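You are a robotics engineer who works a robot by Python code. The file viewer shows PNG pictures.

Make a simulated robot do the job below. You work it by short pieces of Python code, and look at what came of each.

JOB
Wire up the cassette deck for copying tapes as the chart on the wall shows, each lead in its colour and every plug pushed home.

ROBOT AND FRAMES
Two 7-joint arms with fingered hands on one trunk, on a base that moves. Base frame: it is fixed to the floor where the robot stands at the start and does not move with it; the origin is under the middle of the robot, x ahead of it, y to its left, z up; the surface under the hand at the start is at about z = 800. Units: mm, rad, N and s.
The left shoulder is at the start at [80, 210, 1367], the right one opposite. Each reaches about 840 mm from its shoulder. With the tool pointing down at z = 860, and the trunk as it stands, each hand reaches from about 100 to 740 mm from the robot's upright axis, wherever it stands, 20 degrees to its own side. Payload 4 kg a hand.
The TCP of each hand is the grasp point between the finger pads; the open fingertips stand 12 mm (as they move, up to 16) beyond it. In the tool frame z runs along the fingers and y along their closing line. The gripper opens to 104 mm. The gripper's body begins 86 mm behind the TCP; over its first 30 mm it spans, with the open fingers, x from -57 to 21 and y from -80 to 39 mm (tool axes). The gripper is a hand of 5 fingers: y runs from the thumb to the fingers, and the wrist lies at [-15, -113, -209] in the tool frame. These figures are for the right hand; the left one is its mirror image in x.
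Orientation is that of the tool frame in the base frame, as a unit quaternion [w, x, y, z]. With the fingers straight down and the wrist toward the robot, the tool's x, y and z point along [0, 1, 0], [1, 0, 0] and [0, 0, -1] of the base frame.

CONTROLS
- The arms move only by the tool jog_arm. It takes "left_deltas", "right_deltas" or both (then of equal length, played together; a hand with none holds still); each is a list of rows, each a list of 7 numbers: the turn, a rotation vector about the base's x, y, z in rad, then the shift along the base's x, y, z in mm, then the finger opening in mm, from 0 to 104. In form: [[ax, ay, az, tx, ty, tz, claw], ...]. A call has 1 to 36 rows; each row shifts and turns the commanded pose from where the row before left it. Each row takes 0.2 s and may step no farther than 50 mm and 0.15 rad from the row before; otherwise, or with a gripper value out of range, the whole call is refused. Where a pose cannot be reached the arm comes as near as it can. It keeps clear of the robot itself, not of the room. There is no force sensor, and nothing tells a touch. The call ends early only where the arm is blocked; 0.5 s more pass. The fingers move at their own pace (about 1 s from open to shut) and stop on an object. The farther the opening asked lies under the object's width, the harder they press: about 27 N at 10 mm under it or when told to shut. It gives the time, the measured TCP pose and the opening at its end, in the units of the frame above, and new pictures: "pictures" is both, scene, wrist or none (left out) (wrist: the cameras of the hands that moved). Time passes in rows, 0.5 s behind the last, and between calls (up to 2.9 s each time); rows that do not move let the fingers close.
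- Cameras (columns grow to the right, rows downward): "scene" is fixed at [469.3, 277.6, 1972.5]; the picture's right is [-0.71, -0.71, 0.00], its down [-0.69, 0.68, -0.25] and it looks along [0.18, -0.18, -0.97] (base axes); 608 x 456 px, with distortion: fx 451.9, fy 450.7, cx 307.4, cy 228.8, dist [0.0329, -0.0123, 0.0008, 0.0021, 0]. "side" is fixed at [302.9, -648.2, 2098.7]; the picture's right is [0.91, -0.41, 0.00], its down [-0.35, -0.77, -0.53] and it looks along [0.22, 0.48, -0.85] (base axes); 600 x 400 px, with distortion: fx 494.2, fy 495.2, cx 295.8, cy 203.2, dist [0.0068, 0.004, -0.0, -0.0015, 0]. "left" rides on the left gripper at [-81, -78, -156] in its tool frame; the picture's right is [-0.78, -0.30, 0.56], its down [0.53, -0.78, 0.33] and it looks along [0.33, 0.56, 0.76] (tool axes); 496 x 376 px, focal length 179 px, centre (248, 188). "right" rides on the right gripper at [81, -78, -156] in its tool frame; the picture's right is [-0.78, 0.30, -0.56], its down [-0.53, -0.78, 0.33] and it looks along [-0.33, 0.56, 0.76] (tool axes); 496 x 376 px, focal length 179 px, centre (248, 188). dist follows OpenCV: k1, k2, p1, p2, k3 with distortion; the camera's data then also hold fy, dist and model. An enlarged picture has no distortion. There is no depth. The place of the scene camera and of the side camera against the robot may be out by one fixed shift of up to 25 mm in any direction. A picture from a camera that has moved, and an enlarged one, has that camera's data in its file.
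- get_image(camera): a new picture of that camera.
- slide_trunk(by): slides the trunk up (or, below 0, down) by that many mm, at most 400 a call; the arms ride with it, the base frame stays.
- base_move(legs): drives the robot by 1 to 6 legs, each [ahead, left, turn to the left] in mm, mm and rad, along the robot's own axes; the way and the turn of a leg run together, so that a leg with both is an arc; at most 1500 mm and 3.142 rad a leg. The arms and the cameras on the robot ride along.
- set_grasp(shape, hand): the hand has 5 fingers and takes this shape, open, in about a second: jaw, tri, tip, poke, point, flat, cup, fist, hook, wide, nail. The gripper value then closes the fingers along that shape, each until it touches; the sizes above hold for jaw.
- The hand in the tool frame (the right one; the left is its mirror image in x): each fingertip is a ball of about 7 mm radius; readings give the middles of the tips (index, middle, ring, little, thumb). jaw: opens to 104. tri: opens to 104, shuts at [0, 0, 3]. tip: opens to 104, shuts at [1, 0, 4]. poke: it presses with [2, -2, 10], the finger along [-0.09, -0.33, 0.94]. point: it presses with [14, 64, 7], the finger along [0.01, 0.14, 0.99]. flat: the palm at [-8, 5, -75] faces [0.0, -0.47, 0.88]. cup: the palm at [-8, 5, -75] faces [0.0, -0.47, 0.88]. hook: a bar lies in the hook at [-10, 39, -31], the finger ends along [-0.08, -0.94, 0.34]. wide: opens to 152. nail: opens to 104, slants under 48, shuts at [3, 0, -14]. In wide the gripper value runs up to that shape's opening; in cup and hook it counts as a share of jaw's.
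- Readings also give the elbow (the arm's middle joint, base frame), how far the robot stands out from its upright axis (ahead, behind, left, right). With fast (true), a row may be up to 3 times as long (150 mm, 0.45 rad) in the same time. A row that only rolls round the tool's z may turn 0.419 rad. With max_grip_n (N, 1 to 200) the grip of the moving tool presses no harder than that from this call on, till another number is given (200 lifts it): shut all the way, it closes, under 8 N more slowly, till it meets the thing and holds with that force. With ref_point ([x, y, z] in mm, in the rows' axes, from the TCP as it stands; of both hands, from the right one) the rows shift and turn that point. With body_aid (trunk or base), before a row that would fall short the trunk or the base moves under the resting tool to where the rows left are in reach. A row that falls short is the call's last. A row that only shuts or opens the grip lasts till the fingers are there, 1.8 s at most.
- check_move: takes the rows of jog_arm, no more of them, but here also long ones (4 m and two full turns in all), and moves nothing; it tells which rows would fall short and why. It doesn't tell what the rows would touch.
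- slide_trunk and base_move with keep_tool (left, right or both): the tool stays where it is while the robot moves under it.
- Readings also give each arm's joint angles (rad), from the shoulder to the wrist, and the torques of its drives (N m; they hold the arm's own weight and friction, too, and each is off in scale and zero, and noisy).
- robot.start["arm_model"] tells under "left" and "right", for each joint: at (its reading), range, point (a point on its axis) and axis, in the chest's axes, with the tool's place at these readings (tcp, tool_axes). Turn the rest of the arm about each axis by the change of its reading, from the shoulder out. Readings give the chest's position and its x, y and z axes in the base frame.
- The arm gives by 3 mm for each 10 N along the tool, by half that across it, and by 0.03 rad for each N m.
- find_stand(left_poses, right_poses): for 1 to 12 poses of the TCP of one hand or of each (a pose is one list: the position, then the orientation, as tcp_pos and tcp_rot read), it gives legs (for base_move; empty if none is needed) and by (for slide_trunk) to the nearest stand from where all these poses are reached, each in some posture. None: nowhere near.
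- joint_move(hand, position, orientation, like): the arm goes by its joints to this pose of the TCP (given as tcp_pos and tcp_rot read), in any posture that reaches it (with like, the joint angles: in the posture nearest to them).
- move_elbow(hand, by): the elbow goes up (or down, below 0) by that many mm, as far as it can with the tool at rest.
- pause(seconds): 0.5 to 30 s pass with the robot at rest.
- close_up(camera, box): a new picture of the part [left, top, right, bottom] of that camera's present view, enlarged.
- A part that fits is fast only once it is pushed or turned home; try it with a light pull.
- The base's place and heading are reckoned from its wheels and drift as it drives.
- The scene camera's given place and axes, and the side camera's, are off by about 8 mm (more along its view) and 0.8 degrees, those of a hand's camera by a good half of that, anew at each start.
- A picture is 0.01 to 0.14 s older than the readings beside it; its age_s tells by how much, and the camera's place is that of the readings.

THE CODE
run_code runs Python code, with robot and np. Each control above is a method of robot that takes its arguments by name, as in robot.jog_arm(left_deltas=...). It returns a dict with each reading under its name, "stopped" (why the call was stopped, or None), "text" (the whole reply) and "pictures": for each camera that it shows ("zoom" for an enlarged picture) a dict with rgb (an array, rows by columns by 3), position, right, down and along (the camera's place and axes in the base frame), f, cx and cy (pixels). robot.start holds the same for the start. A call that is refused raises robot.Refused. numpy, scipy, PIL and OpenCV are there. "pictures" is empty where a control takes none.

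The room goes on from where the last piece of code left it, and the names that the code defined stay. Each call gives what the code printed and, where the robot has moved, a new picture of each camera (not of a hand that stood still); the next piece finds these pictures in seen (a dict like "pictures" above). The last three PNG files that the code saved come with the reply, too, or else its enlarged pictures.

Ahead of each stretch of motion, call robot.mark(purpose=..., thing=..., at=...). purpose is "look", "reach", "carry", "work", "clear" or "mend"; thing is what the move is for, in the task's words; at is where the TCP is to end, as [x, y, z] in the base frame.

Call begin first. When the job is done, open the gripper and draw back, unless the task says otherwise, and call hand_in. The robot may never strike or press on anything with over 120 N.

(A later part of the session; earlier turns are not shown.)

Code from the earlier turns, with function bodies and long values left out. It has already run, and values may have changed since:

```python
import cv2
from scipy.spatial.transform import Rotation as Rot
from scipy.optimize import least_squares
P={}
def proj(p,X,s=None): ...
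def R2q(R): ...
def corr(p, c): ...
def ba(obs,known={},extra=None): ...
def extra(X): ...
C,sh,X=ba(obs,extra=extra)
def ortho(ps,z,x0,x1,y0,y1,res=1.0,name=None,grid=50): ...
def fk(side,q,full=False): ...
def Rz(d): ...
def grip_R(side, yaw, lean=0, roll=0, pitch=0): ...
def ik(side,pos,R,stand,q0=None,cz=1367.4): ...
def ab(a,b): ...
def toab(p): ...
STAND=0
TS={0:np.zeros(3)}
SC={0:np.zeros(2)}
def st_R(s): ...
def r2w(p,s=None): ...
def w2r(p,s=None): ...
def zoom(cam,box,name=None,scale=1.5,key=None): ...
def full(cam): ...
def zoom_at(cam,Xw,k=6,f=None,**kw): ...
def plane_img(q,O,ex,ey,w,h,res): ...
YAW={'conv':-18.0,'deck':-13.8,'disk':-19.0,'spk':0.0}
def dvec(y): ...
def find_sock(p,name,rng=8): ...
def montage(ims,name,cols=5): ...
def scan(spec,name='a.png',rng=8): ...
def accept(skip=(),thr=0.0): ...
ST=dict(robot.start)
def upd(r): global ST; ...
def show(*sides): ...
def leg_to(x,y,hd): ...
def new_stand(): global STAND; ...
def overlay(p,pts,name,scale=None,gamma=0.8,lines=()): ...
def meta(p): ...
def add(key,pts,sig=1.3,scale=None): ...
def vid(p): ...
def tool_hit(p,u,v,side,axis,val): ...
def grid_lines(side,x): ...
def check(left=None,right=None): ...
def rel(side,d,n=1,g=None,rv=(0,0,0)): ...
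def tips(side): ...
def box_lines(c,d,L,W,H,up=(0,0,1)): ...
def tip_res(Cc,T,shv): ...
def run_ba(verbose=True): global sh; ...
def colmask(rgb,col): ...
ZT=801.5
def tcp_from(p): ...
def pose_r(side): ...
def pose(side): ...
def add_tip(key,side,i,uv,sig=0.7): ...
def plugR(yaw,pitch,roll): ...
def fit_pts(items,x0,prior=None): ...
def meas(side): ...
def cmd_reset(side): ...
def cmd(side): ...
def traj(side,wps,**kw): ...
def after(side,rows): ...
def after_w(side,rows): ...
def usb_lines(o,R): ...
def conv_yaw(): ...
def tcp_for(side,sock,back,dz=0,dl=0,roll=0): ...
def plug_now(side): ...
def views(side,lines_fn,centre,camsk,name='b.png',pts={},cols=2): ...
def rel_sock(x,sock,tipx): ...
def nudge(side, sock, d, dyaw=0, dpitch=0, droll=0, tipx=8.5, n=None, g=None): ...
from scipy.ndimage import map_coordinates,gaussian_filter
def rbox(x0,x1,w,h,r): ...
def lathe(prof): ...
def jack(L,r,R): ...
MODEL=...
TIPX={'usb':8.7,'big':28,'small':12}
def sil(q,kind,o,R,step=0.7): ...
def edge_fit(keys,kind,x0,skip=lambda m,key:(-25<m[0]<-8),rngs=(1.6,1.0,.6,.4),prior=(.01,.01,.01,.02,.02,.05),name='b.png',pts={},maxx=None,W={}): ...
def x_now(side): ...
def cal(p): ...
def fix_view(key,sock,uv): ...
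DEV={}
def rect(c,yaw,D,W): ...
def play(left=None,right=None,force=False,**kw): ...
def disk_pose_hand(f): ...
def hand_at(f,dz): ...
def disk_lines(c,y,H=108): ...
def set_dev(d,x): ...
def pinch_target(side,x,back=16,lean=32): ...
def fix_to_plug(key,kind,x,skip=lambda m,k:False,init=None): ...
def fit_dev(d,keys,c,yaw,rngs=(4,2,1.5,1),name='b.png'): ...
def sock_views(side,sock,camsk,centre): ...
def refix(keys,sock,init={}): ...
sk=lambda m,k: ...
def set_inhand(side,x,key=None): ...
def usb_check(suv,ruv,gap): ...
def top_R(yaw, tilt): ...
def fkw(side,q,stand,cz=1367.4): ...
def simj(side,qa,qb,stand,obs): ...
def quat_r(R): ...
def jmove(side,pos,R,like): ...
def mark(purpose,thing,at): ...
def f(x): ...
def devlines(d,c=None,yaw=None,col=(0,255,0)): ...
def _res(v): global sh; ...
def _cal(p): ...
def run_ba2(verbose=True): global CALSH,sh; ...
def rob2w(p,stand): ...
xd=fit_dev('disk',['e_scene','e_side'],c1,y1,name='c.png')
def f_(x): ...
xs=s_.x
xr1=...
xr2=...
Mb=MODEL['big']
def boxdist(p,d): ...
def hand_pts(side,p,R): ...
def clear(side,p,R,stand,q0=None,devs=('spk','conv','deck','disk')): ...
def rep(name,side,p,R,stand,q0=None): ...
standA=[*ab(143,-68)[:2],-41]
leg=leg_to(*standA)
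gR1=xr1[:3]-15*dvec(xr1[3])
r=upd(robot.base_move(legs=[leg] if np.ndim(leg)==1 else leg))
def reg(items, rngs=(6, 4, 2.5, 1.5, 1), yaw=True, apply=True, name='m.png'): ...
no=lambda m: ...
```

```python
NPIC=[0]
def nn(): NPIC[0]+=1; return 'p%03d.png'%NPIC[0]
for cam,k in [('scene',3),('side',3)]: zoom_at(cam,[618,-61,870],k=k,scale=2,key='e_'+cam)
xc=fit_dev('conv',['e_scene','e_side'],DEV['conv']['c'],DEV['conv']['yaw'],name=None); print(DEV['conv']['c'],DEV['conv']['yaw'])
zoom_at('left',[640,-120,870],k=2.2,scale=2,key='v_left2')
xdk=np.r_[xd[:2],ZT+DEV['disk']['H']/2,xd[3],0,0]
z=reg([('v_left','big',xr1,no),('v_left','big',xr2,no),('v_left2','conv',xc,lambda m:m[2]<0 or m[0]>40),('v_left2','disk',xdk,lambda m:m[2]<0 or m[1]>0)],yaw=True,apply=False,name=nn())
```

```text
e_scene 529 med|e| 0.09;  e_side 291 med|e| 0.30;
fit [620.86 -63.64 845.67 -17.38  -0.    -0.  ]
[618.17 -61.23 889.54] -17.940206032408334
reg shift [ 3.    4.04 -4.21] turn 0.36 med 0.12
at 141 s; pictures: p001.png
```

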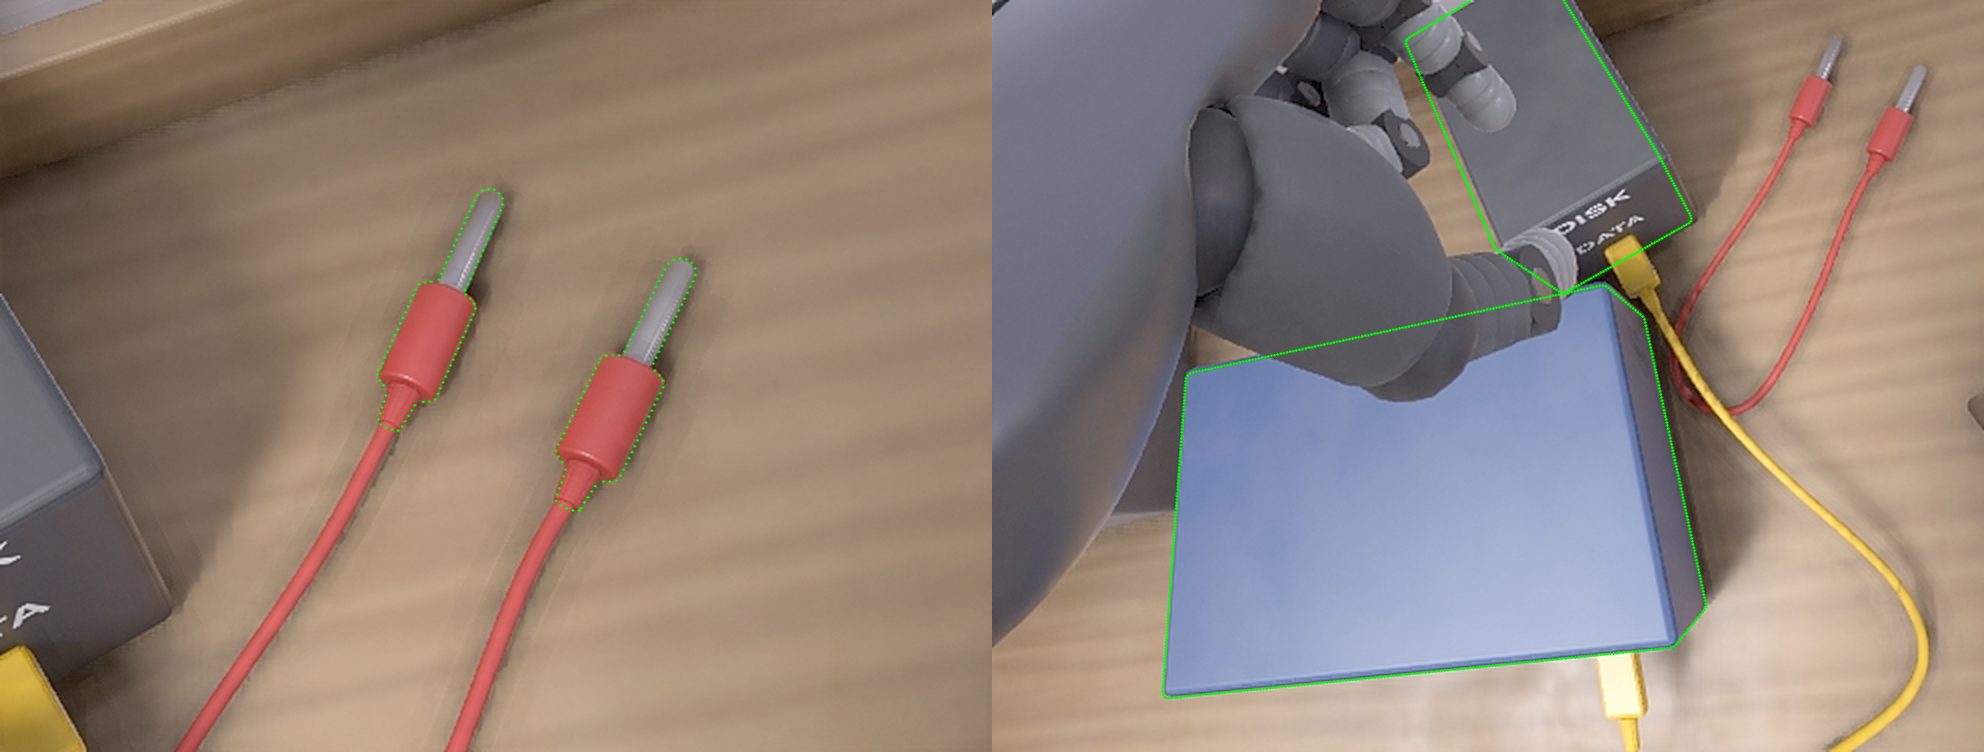

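```python
def shift_stand(ctr_,d,turn=0):
    b=np.r_[SC[STAND]+TS[STAND][:2],0]; b2=np.array(ctr_)+Rz(turn)@(b-ctr_)+np.array(d); TS[STAND]=np.r_[b2[:2]-SC[STAND],TS[STAND][2]+np.radians(turn)]
shift_stand(xr1[:3],[2.3,5.15,0],0.36)
def stand_now():
    b=ST['robot x, y, heading']; p=r2w([b[0],b[1],0]); return [p[0],p[1],np.degrees(b[2]+TS[STAND][2])]
def path_clear(side,rows,start=None):
    t,R=start or cmd(side); Q=st_R(STAND); q=np.array(ST[side+'_joint angles']); best={}
    for r_ in rows:
        t=t+Q@np.array(r_[3:6]); R=Rot.from_rotvec(Q@np.array(r_[:3])).as_matrix()@R
        q,e,cl=clear(side,t,R,stand_now(),q)
        H=hand_pts(side,t,R); cl['wall']=min(852-toab(h)[0]-rr_ for h,rr_ in H); cl['lwall']=min(780-toab(h)[1]-rr_ for h,rr_ in H)
        for k,v in cl.items(): best[k]=min(best.get(k,1e9),v)
    print('clearance',{k:round(v) for k,v in best.items() if v<70},'q',q)
xc2=xc.copy(); xc2[:2]-=[.75,-1.4]; set_dev('conv',xc2); print({k:X[k] for k in('conv_R','conv_L','conv_S','conv_D')})
RR1=grip_R('left',xr1[3],4,-7); d1=dvec(xr1[3])
gR1=xr1[:3]-15*d1-RR1@np.array([0,0,4.])+0.6*RR1[:,1]; print(gR1)
pre=gR1+[0,0,32]
ll=traj('left',[(gR1+[-12,14,150],grip_R('left',-66,6,-6),28),(pre+[0,0,25],RR1,27),(pre,RR1,27)])
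path_clear('left',ll)
r=play(left=ll)
print(tips('left'))
zoom_at('left',xr1[:3]-8*d1+[0,0,12],k=4,scale=2,key='v_left')
fix_to_plug('v_left','big',xr1,skip=lambda m,k:m[0]<-26)
for cam in['scene','side']: zoom_at(cam,[640,-335,900],k=4,scale=2,key='v_'+cam)
tp=pose('left')[0]
montage([overlay(P[k],{'sh':xr1[:3],'g':xr1[:3]-15*d1},None,gamma=.6) for k in['v_left','v_scene','v_side']],nn(),2)
```

```text
{'conv_R': array([580.94,  28.67, 840.82]), 'conv_L': array([565.98, -19.16, 840.8 ]), 'conv_S': array([550.98, -66.99, 840.82]), 'conv_D': array([ 536.01, -114.84,  840.81])}
[ 699.71 -319.66  810.89]
clearance {'spk': 46, 'disk': 21, 'wall': 55} q [-0.56  0.78  1.14  0.73 -1.28 -1.02  1.43]
left at [ 700.85 -317.74  842.59] err [ 1.15  1.91 -0.3 ] [ 3. -0. -4.] w 30.2 q [-0.11  0.6  -0.12  0.76 -0.47 -1.29  1.65]
[array([ 718.27, -307.2 ,  837.13]), array([ 695.7 , -306.12,  889.81]), array([ 684.56, -293.61,  896.76]), array([ 677.89, -283.86,  902.76]), array([ 682.35, -330.23,  842.54])]
  v_left 171 med|e| 0.04;
fit [ 706.37 -332.76  808.35  -56.68    0.04   -0.01]
v_left fix [ 0.91 -0.21 -1.34]
at 144 s; pictures: scene, left, side
```

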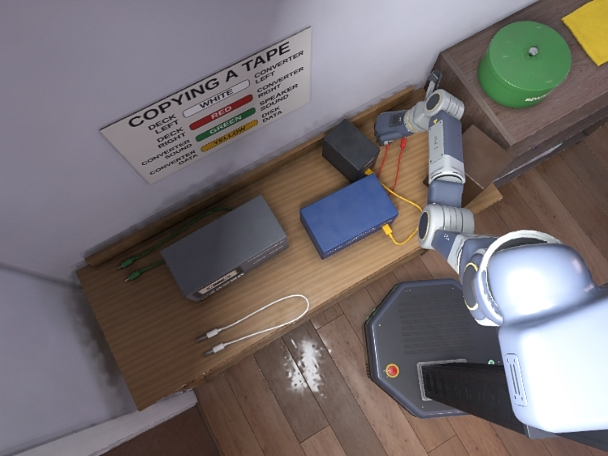

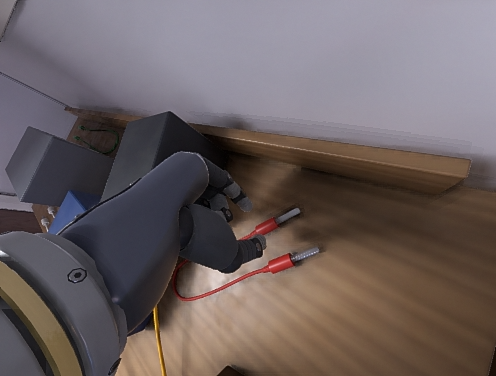

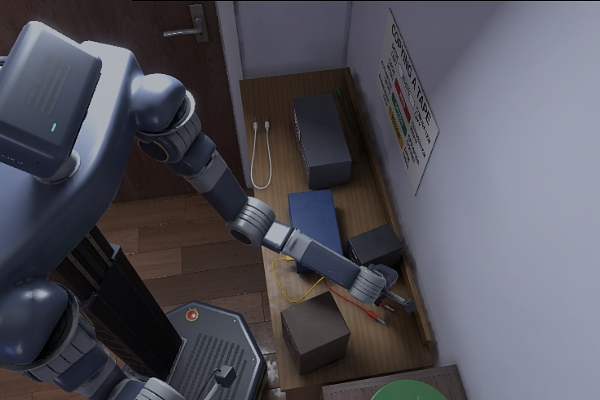

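View /workdir/runs/start0/p002.png

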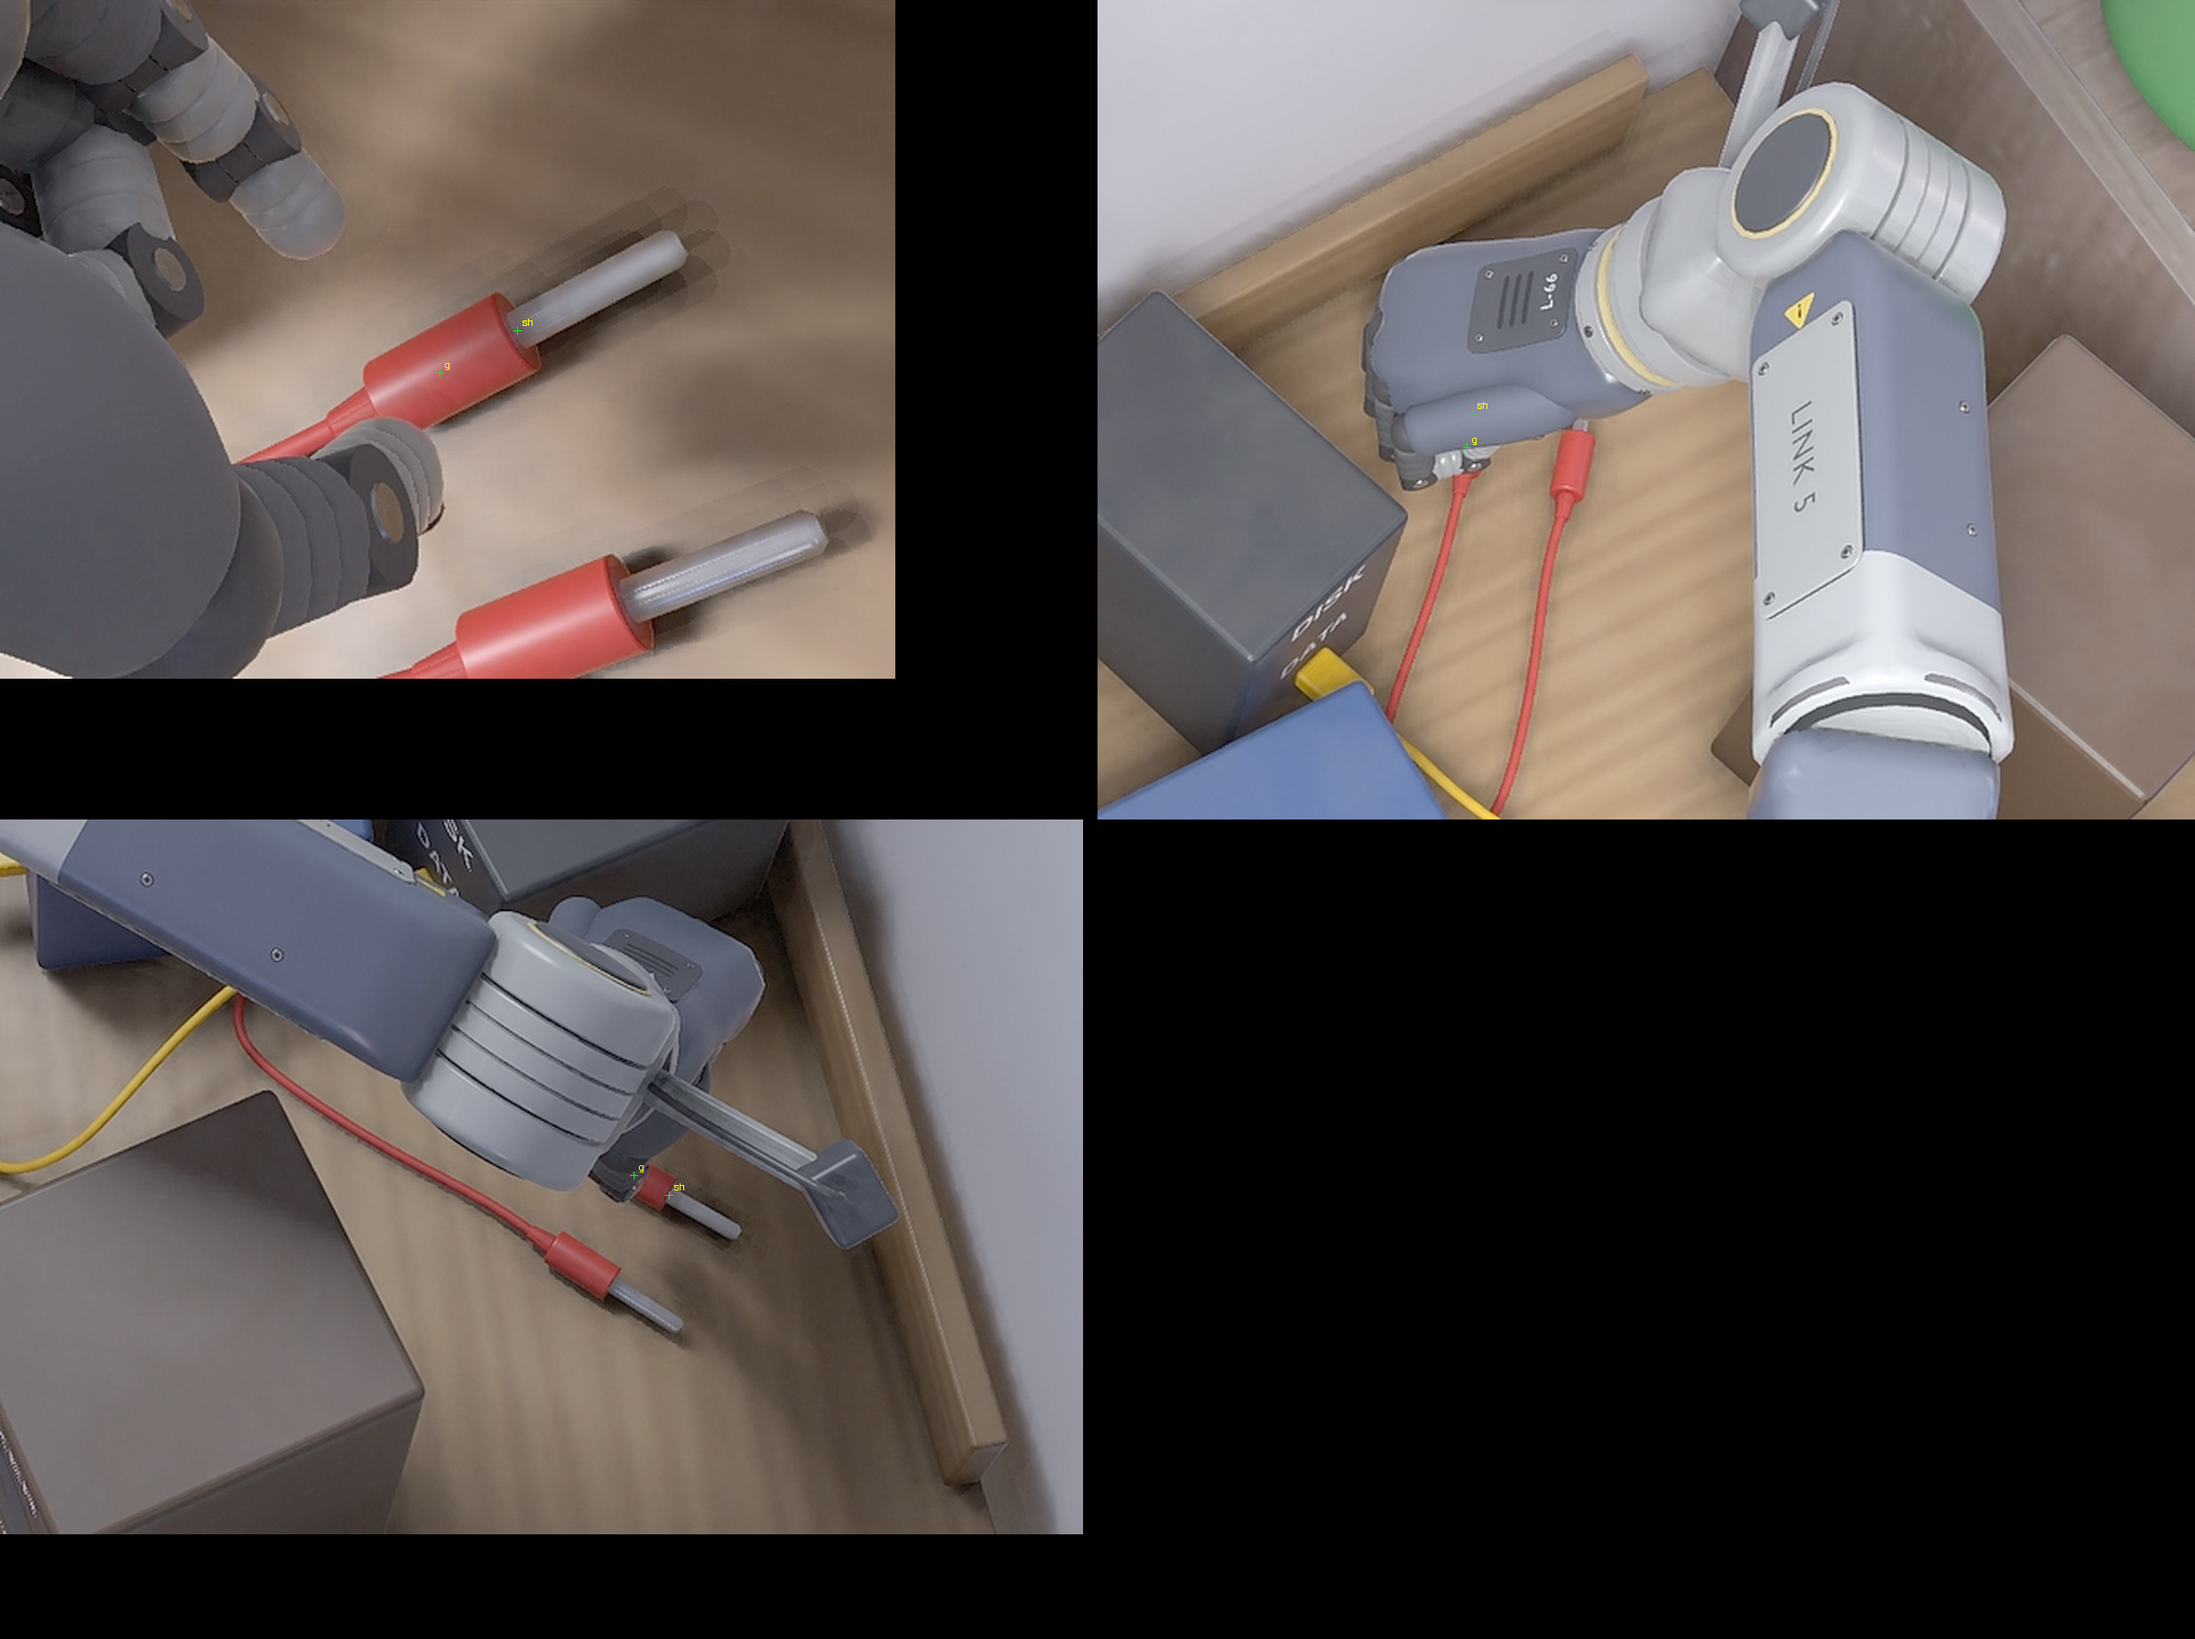

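```python
tp=pose('left')[0]; T_=tips('left'); mid=(T_[0]+T_[4])/2
want=np.array([706.5,-332.6,0])-15*d1
tgt=tp+(want-mid); tgt[2]=813.6; print(tp,tgt,cmd('left')[0])
ll=traj('left',[(tgt+[0,0,12],RR1,26),(tgt,RR1,26)],v=12)
r=play(left=ll,blend=0)
r=play(left=rel('left',[0,0,0],1,g=0),max_grip_n=7,blend=0)
print(tips('left'))
zoom_at('left',xr1[:3]-8*d1,k=5,scale=2,key='v_left'); zoom_at('side',xr1[:3]-8*d1,k=6,scale=2,key='v_side')
montage([overlay(P[k],{},None,gamma=.6) for k in['v_left','v_side']],'m.png',2)
```

```text
[ 700.84 -317.11  843.29] [ 698.71 -318.52  813.6 ] [ 700.05 -319.09  842.8 ]
left at [ 699.4  -315.66  814.27] err [0.72 2.85 0.67] [ 3. -2. -3.] w 25.4 q [-0.11  0.62 -0.12  0.63 -0.49 -1.2   1.71]
left at [ 699.35 -316.04  814.03] err [0.67 2.48 0.43] [ 3. -2. -3.] w 6.7 q [-0.11  0.62 -0.12  0.63 -0.49 -1.2   1.71]
[array([ 707.1 , -311.14,  808.27]), array([ 694.29, -303.13,  864.01]), array([ 683.78, -290.67,  872.41]), array([ 676.55, -281.89,  876.73]), array([ 687.8 , -322.97,  811.95])]
at 147 s; pictures: scene, left, side
```

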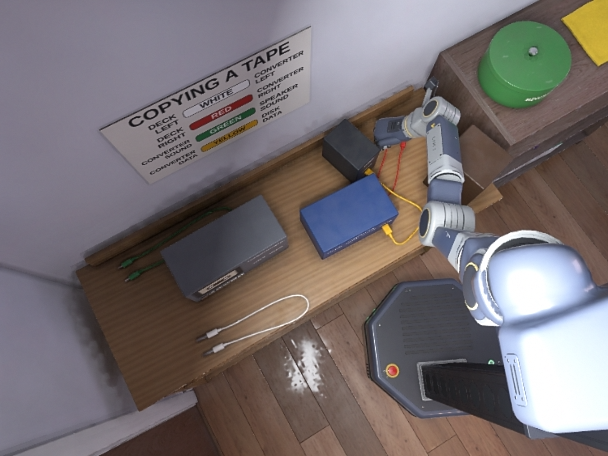

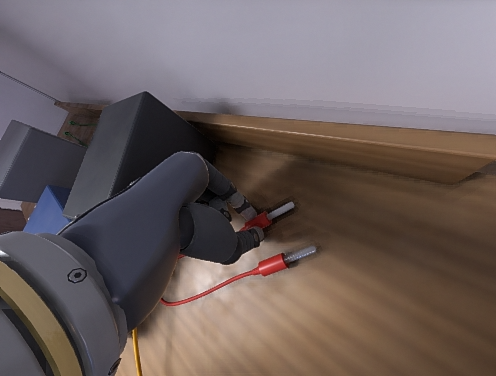

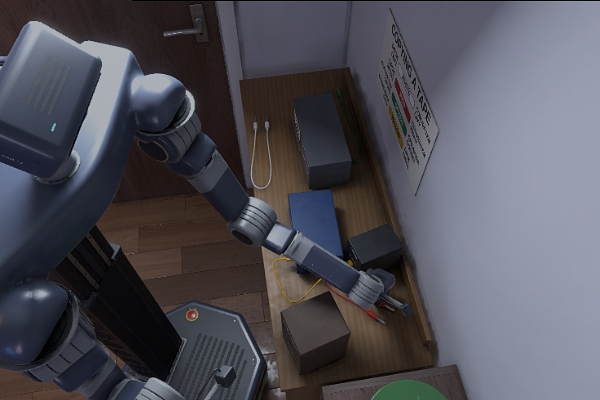

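View /workdir/runs/start0/m.png

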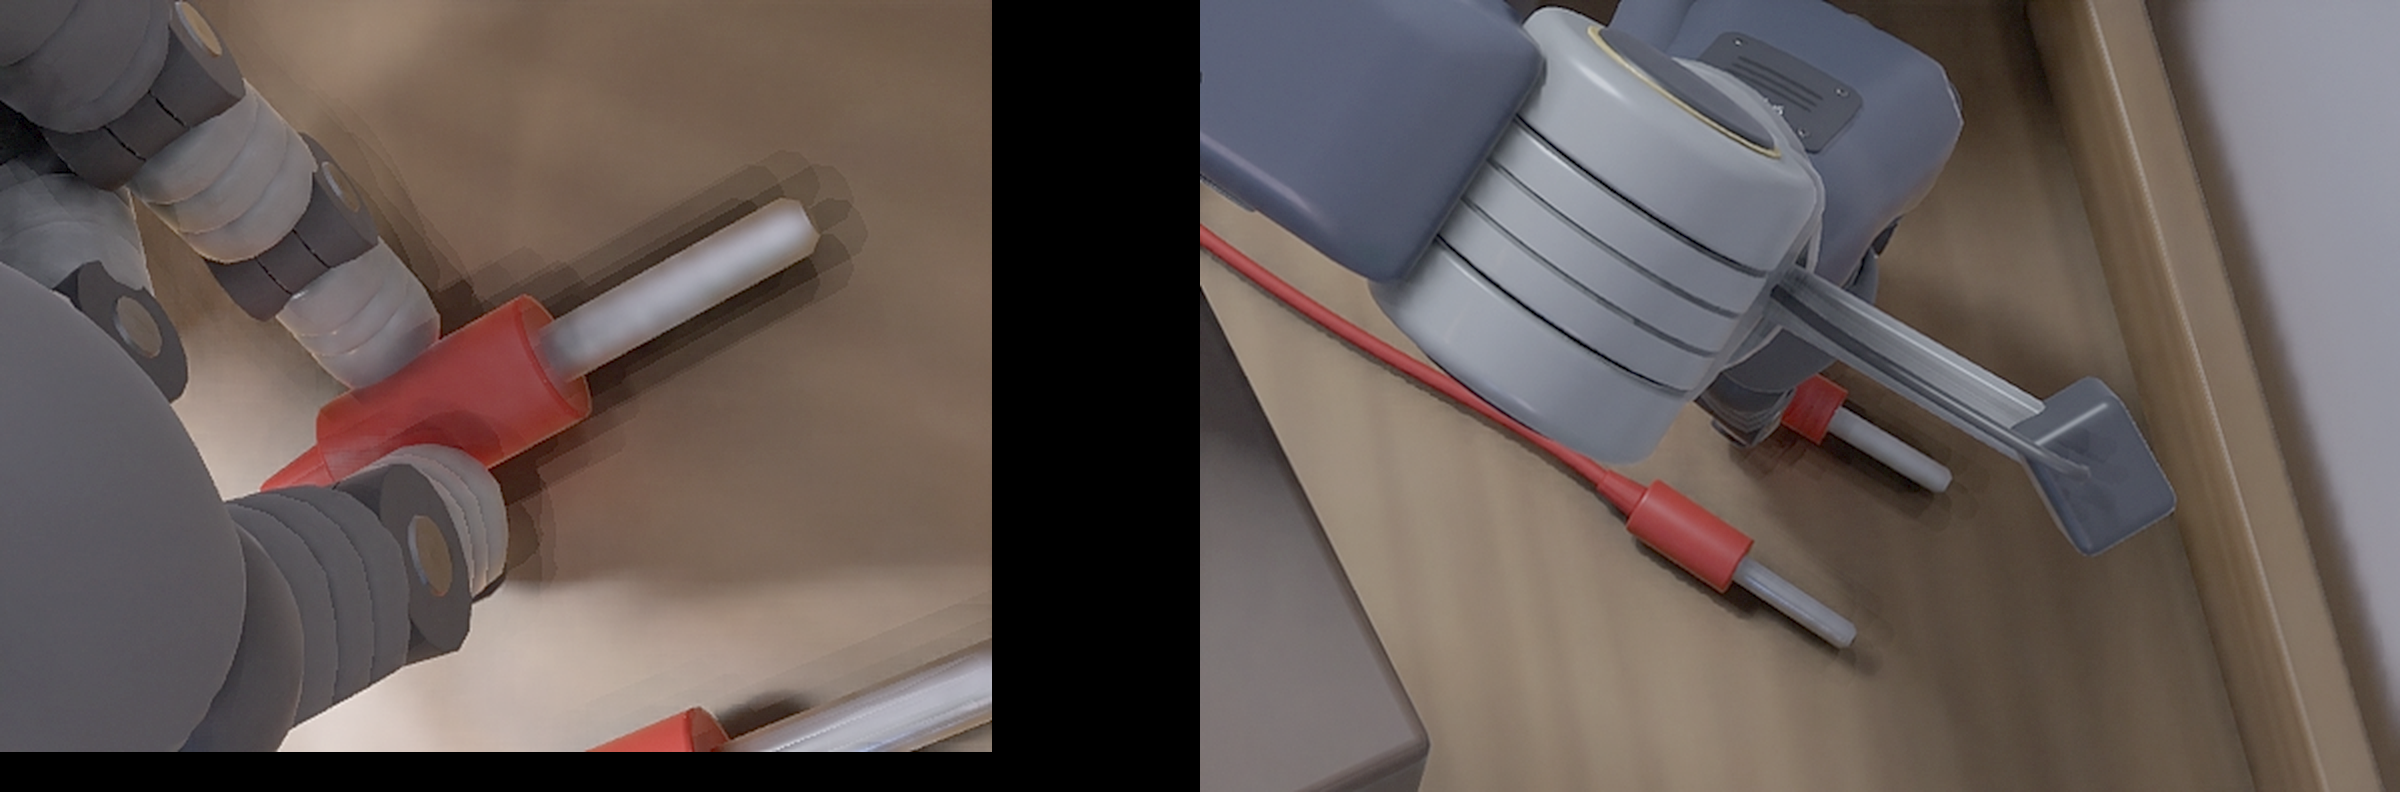

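```python
xg=edge_fit(['v_left','v_side'],'big',np.r_[xr1[:3]+[0,1,0],xr1[3],0,0],skip=lambda m,k:m[0]<-8 if k=='v_side' else (m[0]<-27 or -24<m[0]<-7),rngs=(3,2,1,.6,.4),prior=(.01,.01,.01,.01,.01,10),name=None)
Rg=plugR(*xg[3:]); T_=tips('left')
for i in(0,4): print(Rg.T@(T_[i]-xg[:3]))
for cam in['scene']: zoom_at(cam,xr1[:3]-8*d1,k=6,scale=2,key='v_scene')
def circ(c,q,r=7):
    a=c-q['position']; a/=np.linalg.norm(a); u=np.cross(a,[0,0,1.]); u/=np.linalg.norm(u); v=np.cross(a,u); t=np.linspace(0,2*np.pi,40)
    return c+r*(np.outer(np.cos(t),u)+np.outer(np.sin(t),v))
montage([overlay(P[k],{},None,gamma=.6,lines=[(circ(T_[i],cal(P[k])),(0,255,0)) for i in(0,4)]) for k in['v_left','v_side']],'m.png',2)
print(ST['left_gripper_width'],[k for k in ST])
```

```text
v_left 116 med|e| 0.10;  v_side 123 med|e| 0.05;
fit [ 706.42 -333.    809.88  -58.      2.66   -0.  ]
[-18.23  12.16  -0.76]
[-18.26 -10.48   2.93]
6.7 ['stopped', 'text', 'time_s', 'left_tcp_pos', 'left_tcp_rot', 'left_gripper_width', 'left_shape', 'left_fingertips', 'left_joint angles', 'left_joint torques', 'left_elbow', 'right_tcp_pos', 'right_tcp_rot', 'right_gripper_width', 'right_shape', 'right_fingertips', 'right_joint angles', 'right_joint torques', 'right_elbow', 'trunk travel left (down, up)', 'robot x, y, heading', 'stands out', 'chest position', 'chest axes', 'arm_model', "left joints allow a turn about the tool's z of", 'left hand out of reach, approached as far as the arm can', "right joints allow a turn about the tool's z of"]
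at 147 s; pictures: none, as the robot has not moved
```

View /workdir/runs/start0/m.png

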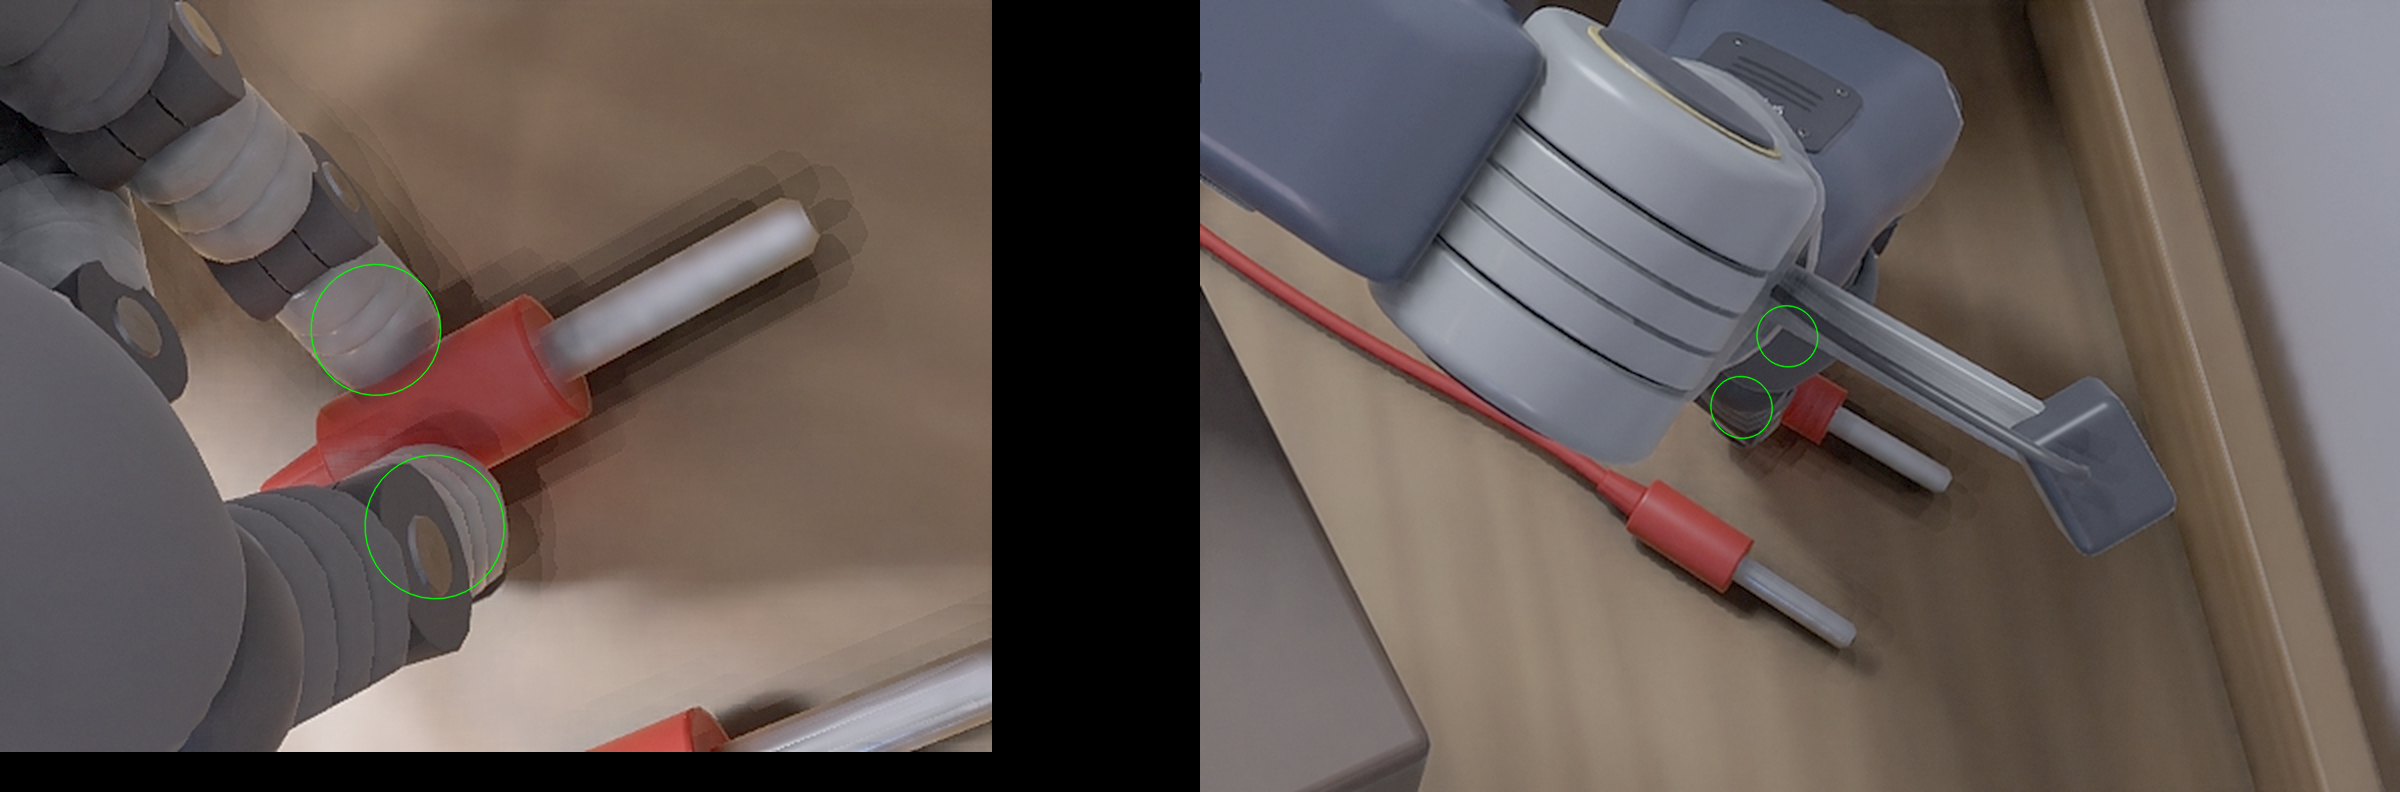

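```python
set_inhand('left',xg)
t0,R0=cmd('left'); stA=stand_now(); print(stA)
q=np.array(ST['left_joint angles'])
for p,yaw,pit in [((700,-355,900),-58,0),((690,-340,1050),-55,10),((670,-320,1200),-50,20),((650,-290,1280),-45,25),((650,-290,1280),-45,0),((650,-290,1280),-45,45),((620,-100,1280),-35,25),((620,0,1150),-25,20),((630,100,1000),-15,10)]:
    q=rep(str((p,yaw,pit)),'left',p,grip_R('left',yaw,4,0,pit),stA,q)
ll=rel('left',[0,0,4],1,g=0)+rel('left',[1,-3,8],1,g=0)
s_=(t0+[1,-3,12],R0)
ll+=traj('left',[((704,-352,870),grip_R('left',-58,4,-5),0),((698,-358,960),grip_R('left',-57,4,0,5),0),((685,-345,1100),grip_R('left',-54,4,0,15),0),((670,-325,1200),grip_R('left',-50,4,0,25),0)],start=s_,v=32)
path_clear('left',ll); check(left=ll)
```

```text
[np.float64(121.60481771230388), np.float64(-102.78323801414676), np.float64(-40.80192337311844)]
((700, -355, 900), -58, 0) [-0.47  0.73  0.52  0.75 -0.99 -1.29  1.56] err 0.0 {}
((690, -340, 1050), -55, 10) [-0.88  0.9   1.1   1.34 -1.29 -1.29  1.21] err 0.0 {}
((670, -320, 1200), -50, 20) [-1.07  1.3   1.24  1.64 -1.62 -1.22  1.07] err 0.0 {}
((650, -290, 1280), -45, 25) [-1.13  1.43  1.11  1.77 -1.76 -1.29  1.06] err 0.0 {}
((650, -290, 1280), -45, 0) [-0.95  1.62  1.2   1.38 -2.07 -1.54  0.99] err 0.0 {}
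((650, -290, 1280), -45, 45) [-1.2   1.08  1.03  2.   -1.4  -1.22  1.21] err 0.0 {}
((620, -100, 1280), -35, 25) [-1.07  1.45  1.03  2.29 -1.74 -1.26  0.6 ] err 0.0 {}
((620, 0, 1150), -25, 20) [-0.92  1.14  1.61  2.41 -1.17 -1.11  0.53] err 0.1 {}
((630, 100, 1000), -15, 10) [-0.8   0.63  1.97  2.06 -0.83 -1.11  0.77] err 0.0 {}
clearance {'spk': 22, 'disk': 16, 'wall': 45} q [-1.1   1.25  1.24  1.69 -1.55 -1.17  1.11]
16 rows: every row is in reach
left fingertips at the last pose, as now bent (base frame): [[676.0, -329.0, 1197.0], [644.0, -309.0, 1241.0], [629.0, -298.0, 1241.0], [621.0, -289.0, 1240.0], [657.0, -343.0, 1198.0]]
at 147 s; pictures: scene, side
```

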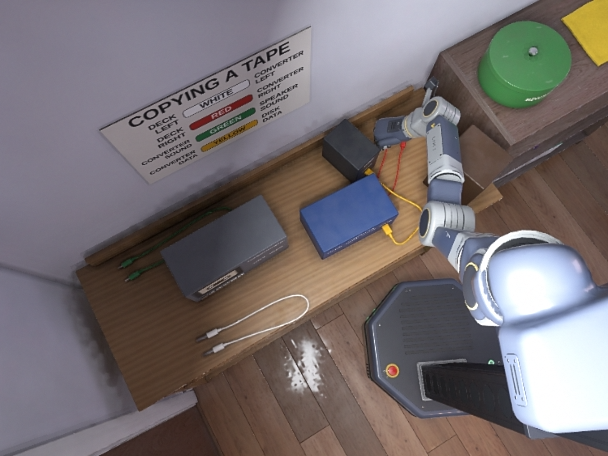

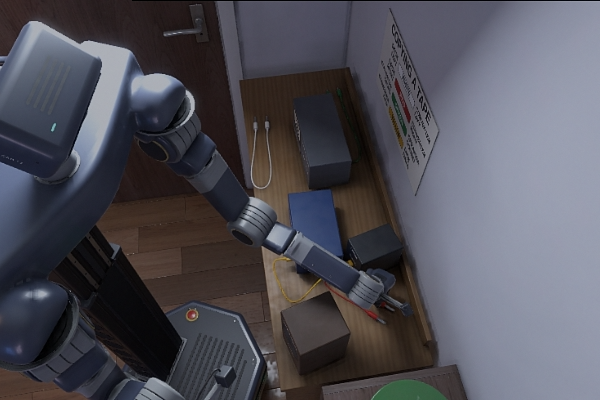

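```python
mark('carry','red plug to deck RIGHT',X['deck_R']-50*dvec(YAW['deck']))
ll=rel('left',[0,0,4],1,g=0)+rel('left',[1,-3,8],1,g=0)
ll+=traj('left',[((704,-352,870),grip_R('left',-58,4,-6),0),((698,-358,960),grip_R('left',-57,4,-2,5),0),((688,-348,1070),grip_R('left',-55,4,0,13),0)],start=s_,v=30)
r=play(left=ll,max_grip_n=9)
for cam,k in [('scene',2.5),('side',2.5)]: zoom_at(cam,[660,-290,920],k=k,scale=2,key='e_'+cam)
zoom_at('left',pose('left')[0]+[0,0,-60],k=1.5,scale=2,key='v_left')
montage([overlay(P[k],{},None,gamma=.6) for k in['e_scene','e_side','v_left']],'m.png',2)
```

```text
left at [ 688.29 -349.05 1069.92] err [ 0.28 -1.06 -0.08] [ 0.  1. -1.] w 0.2 q [-0.17  0.65 -0.18  1.4  -0.57 -1.76  1.55]
at 150 s; pictures: scene, left, side
```

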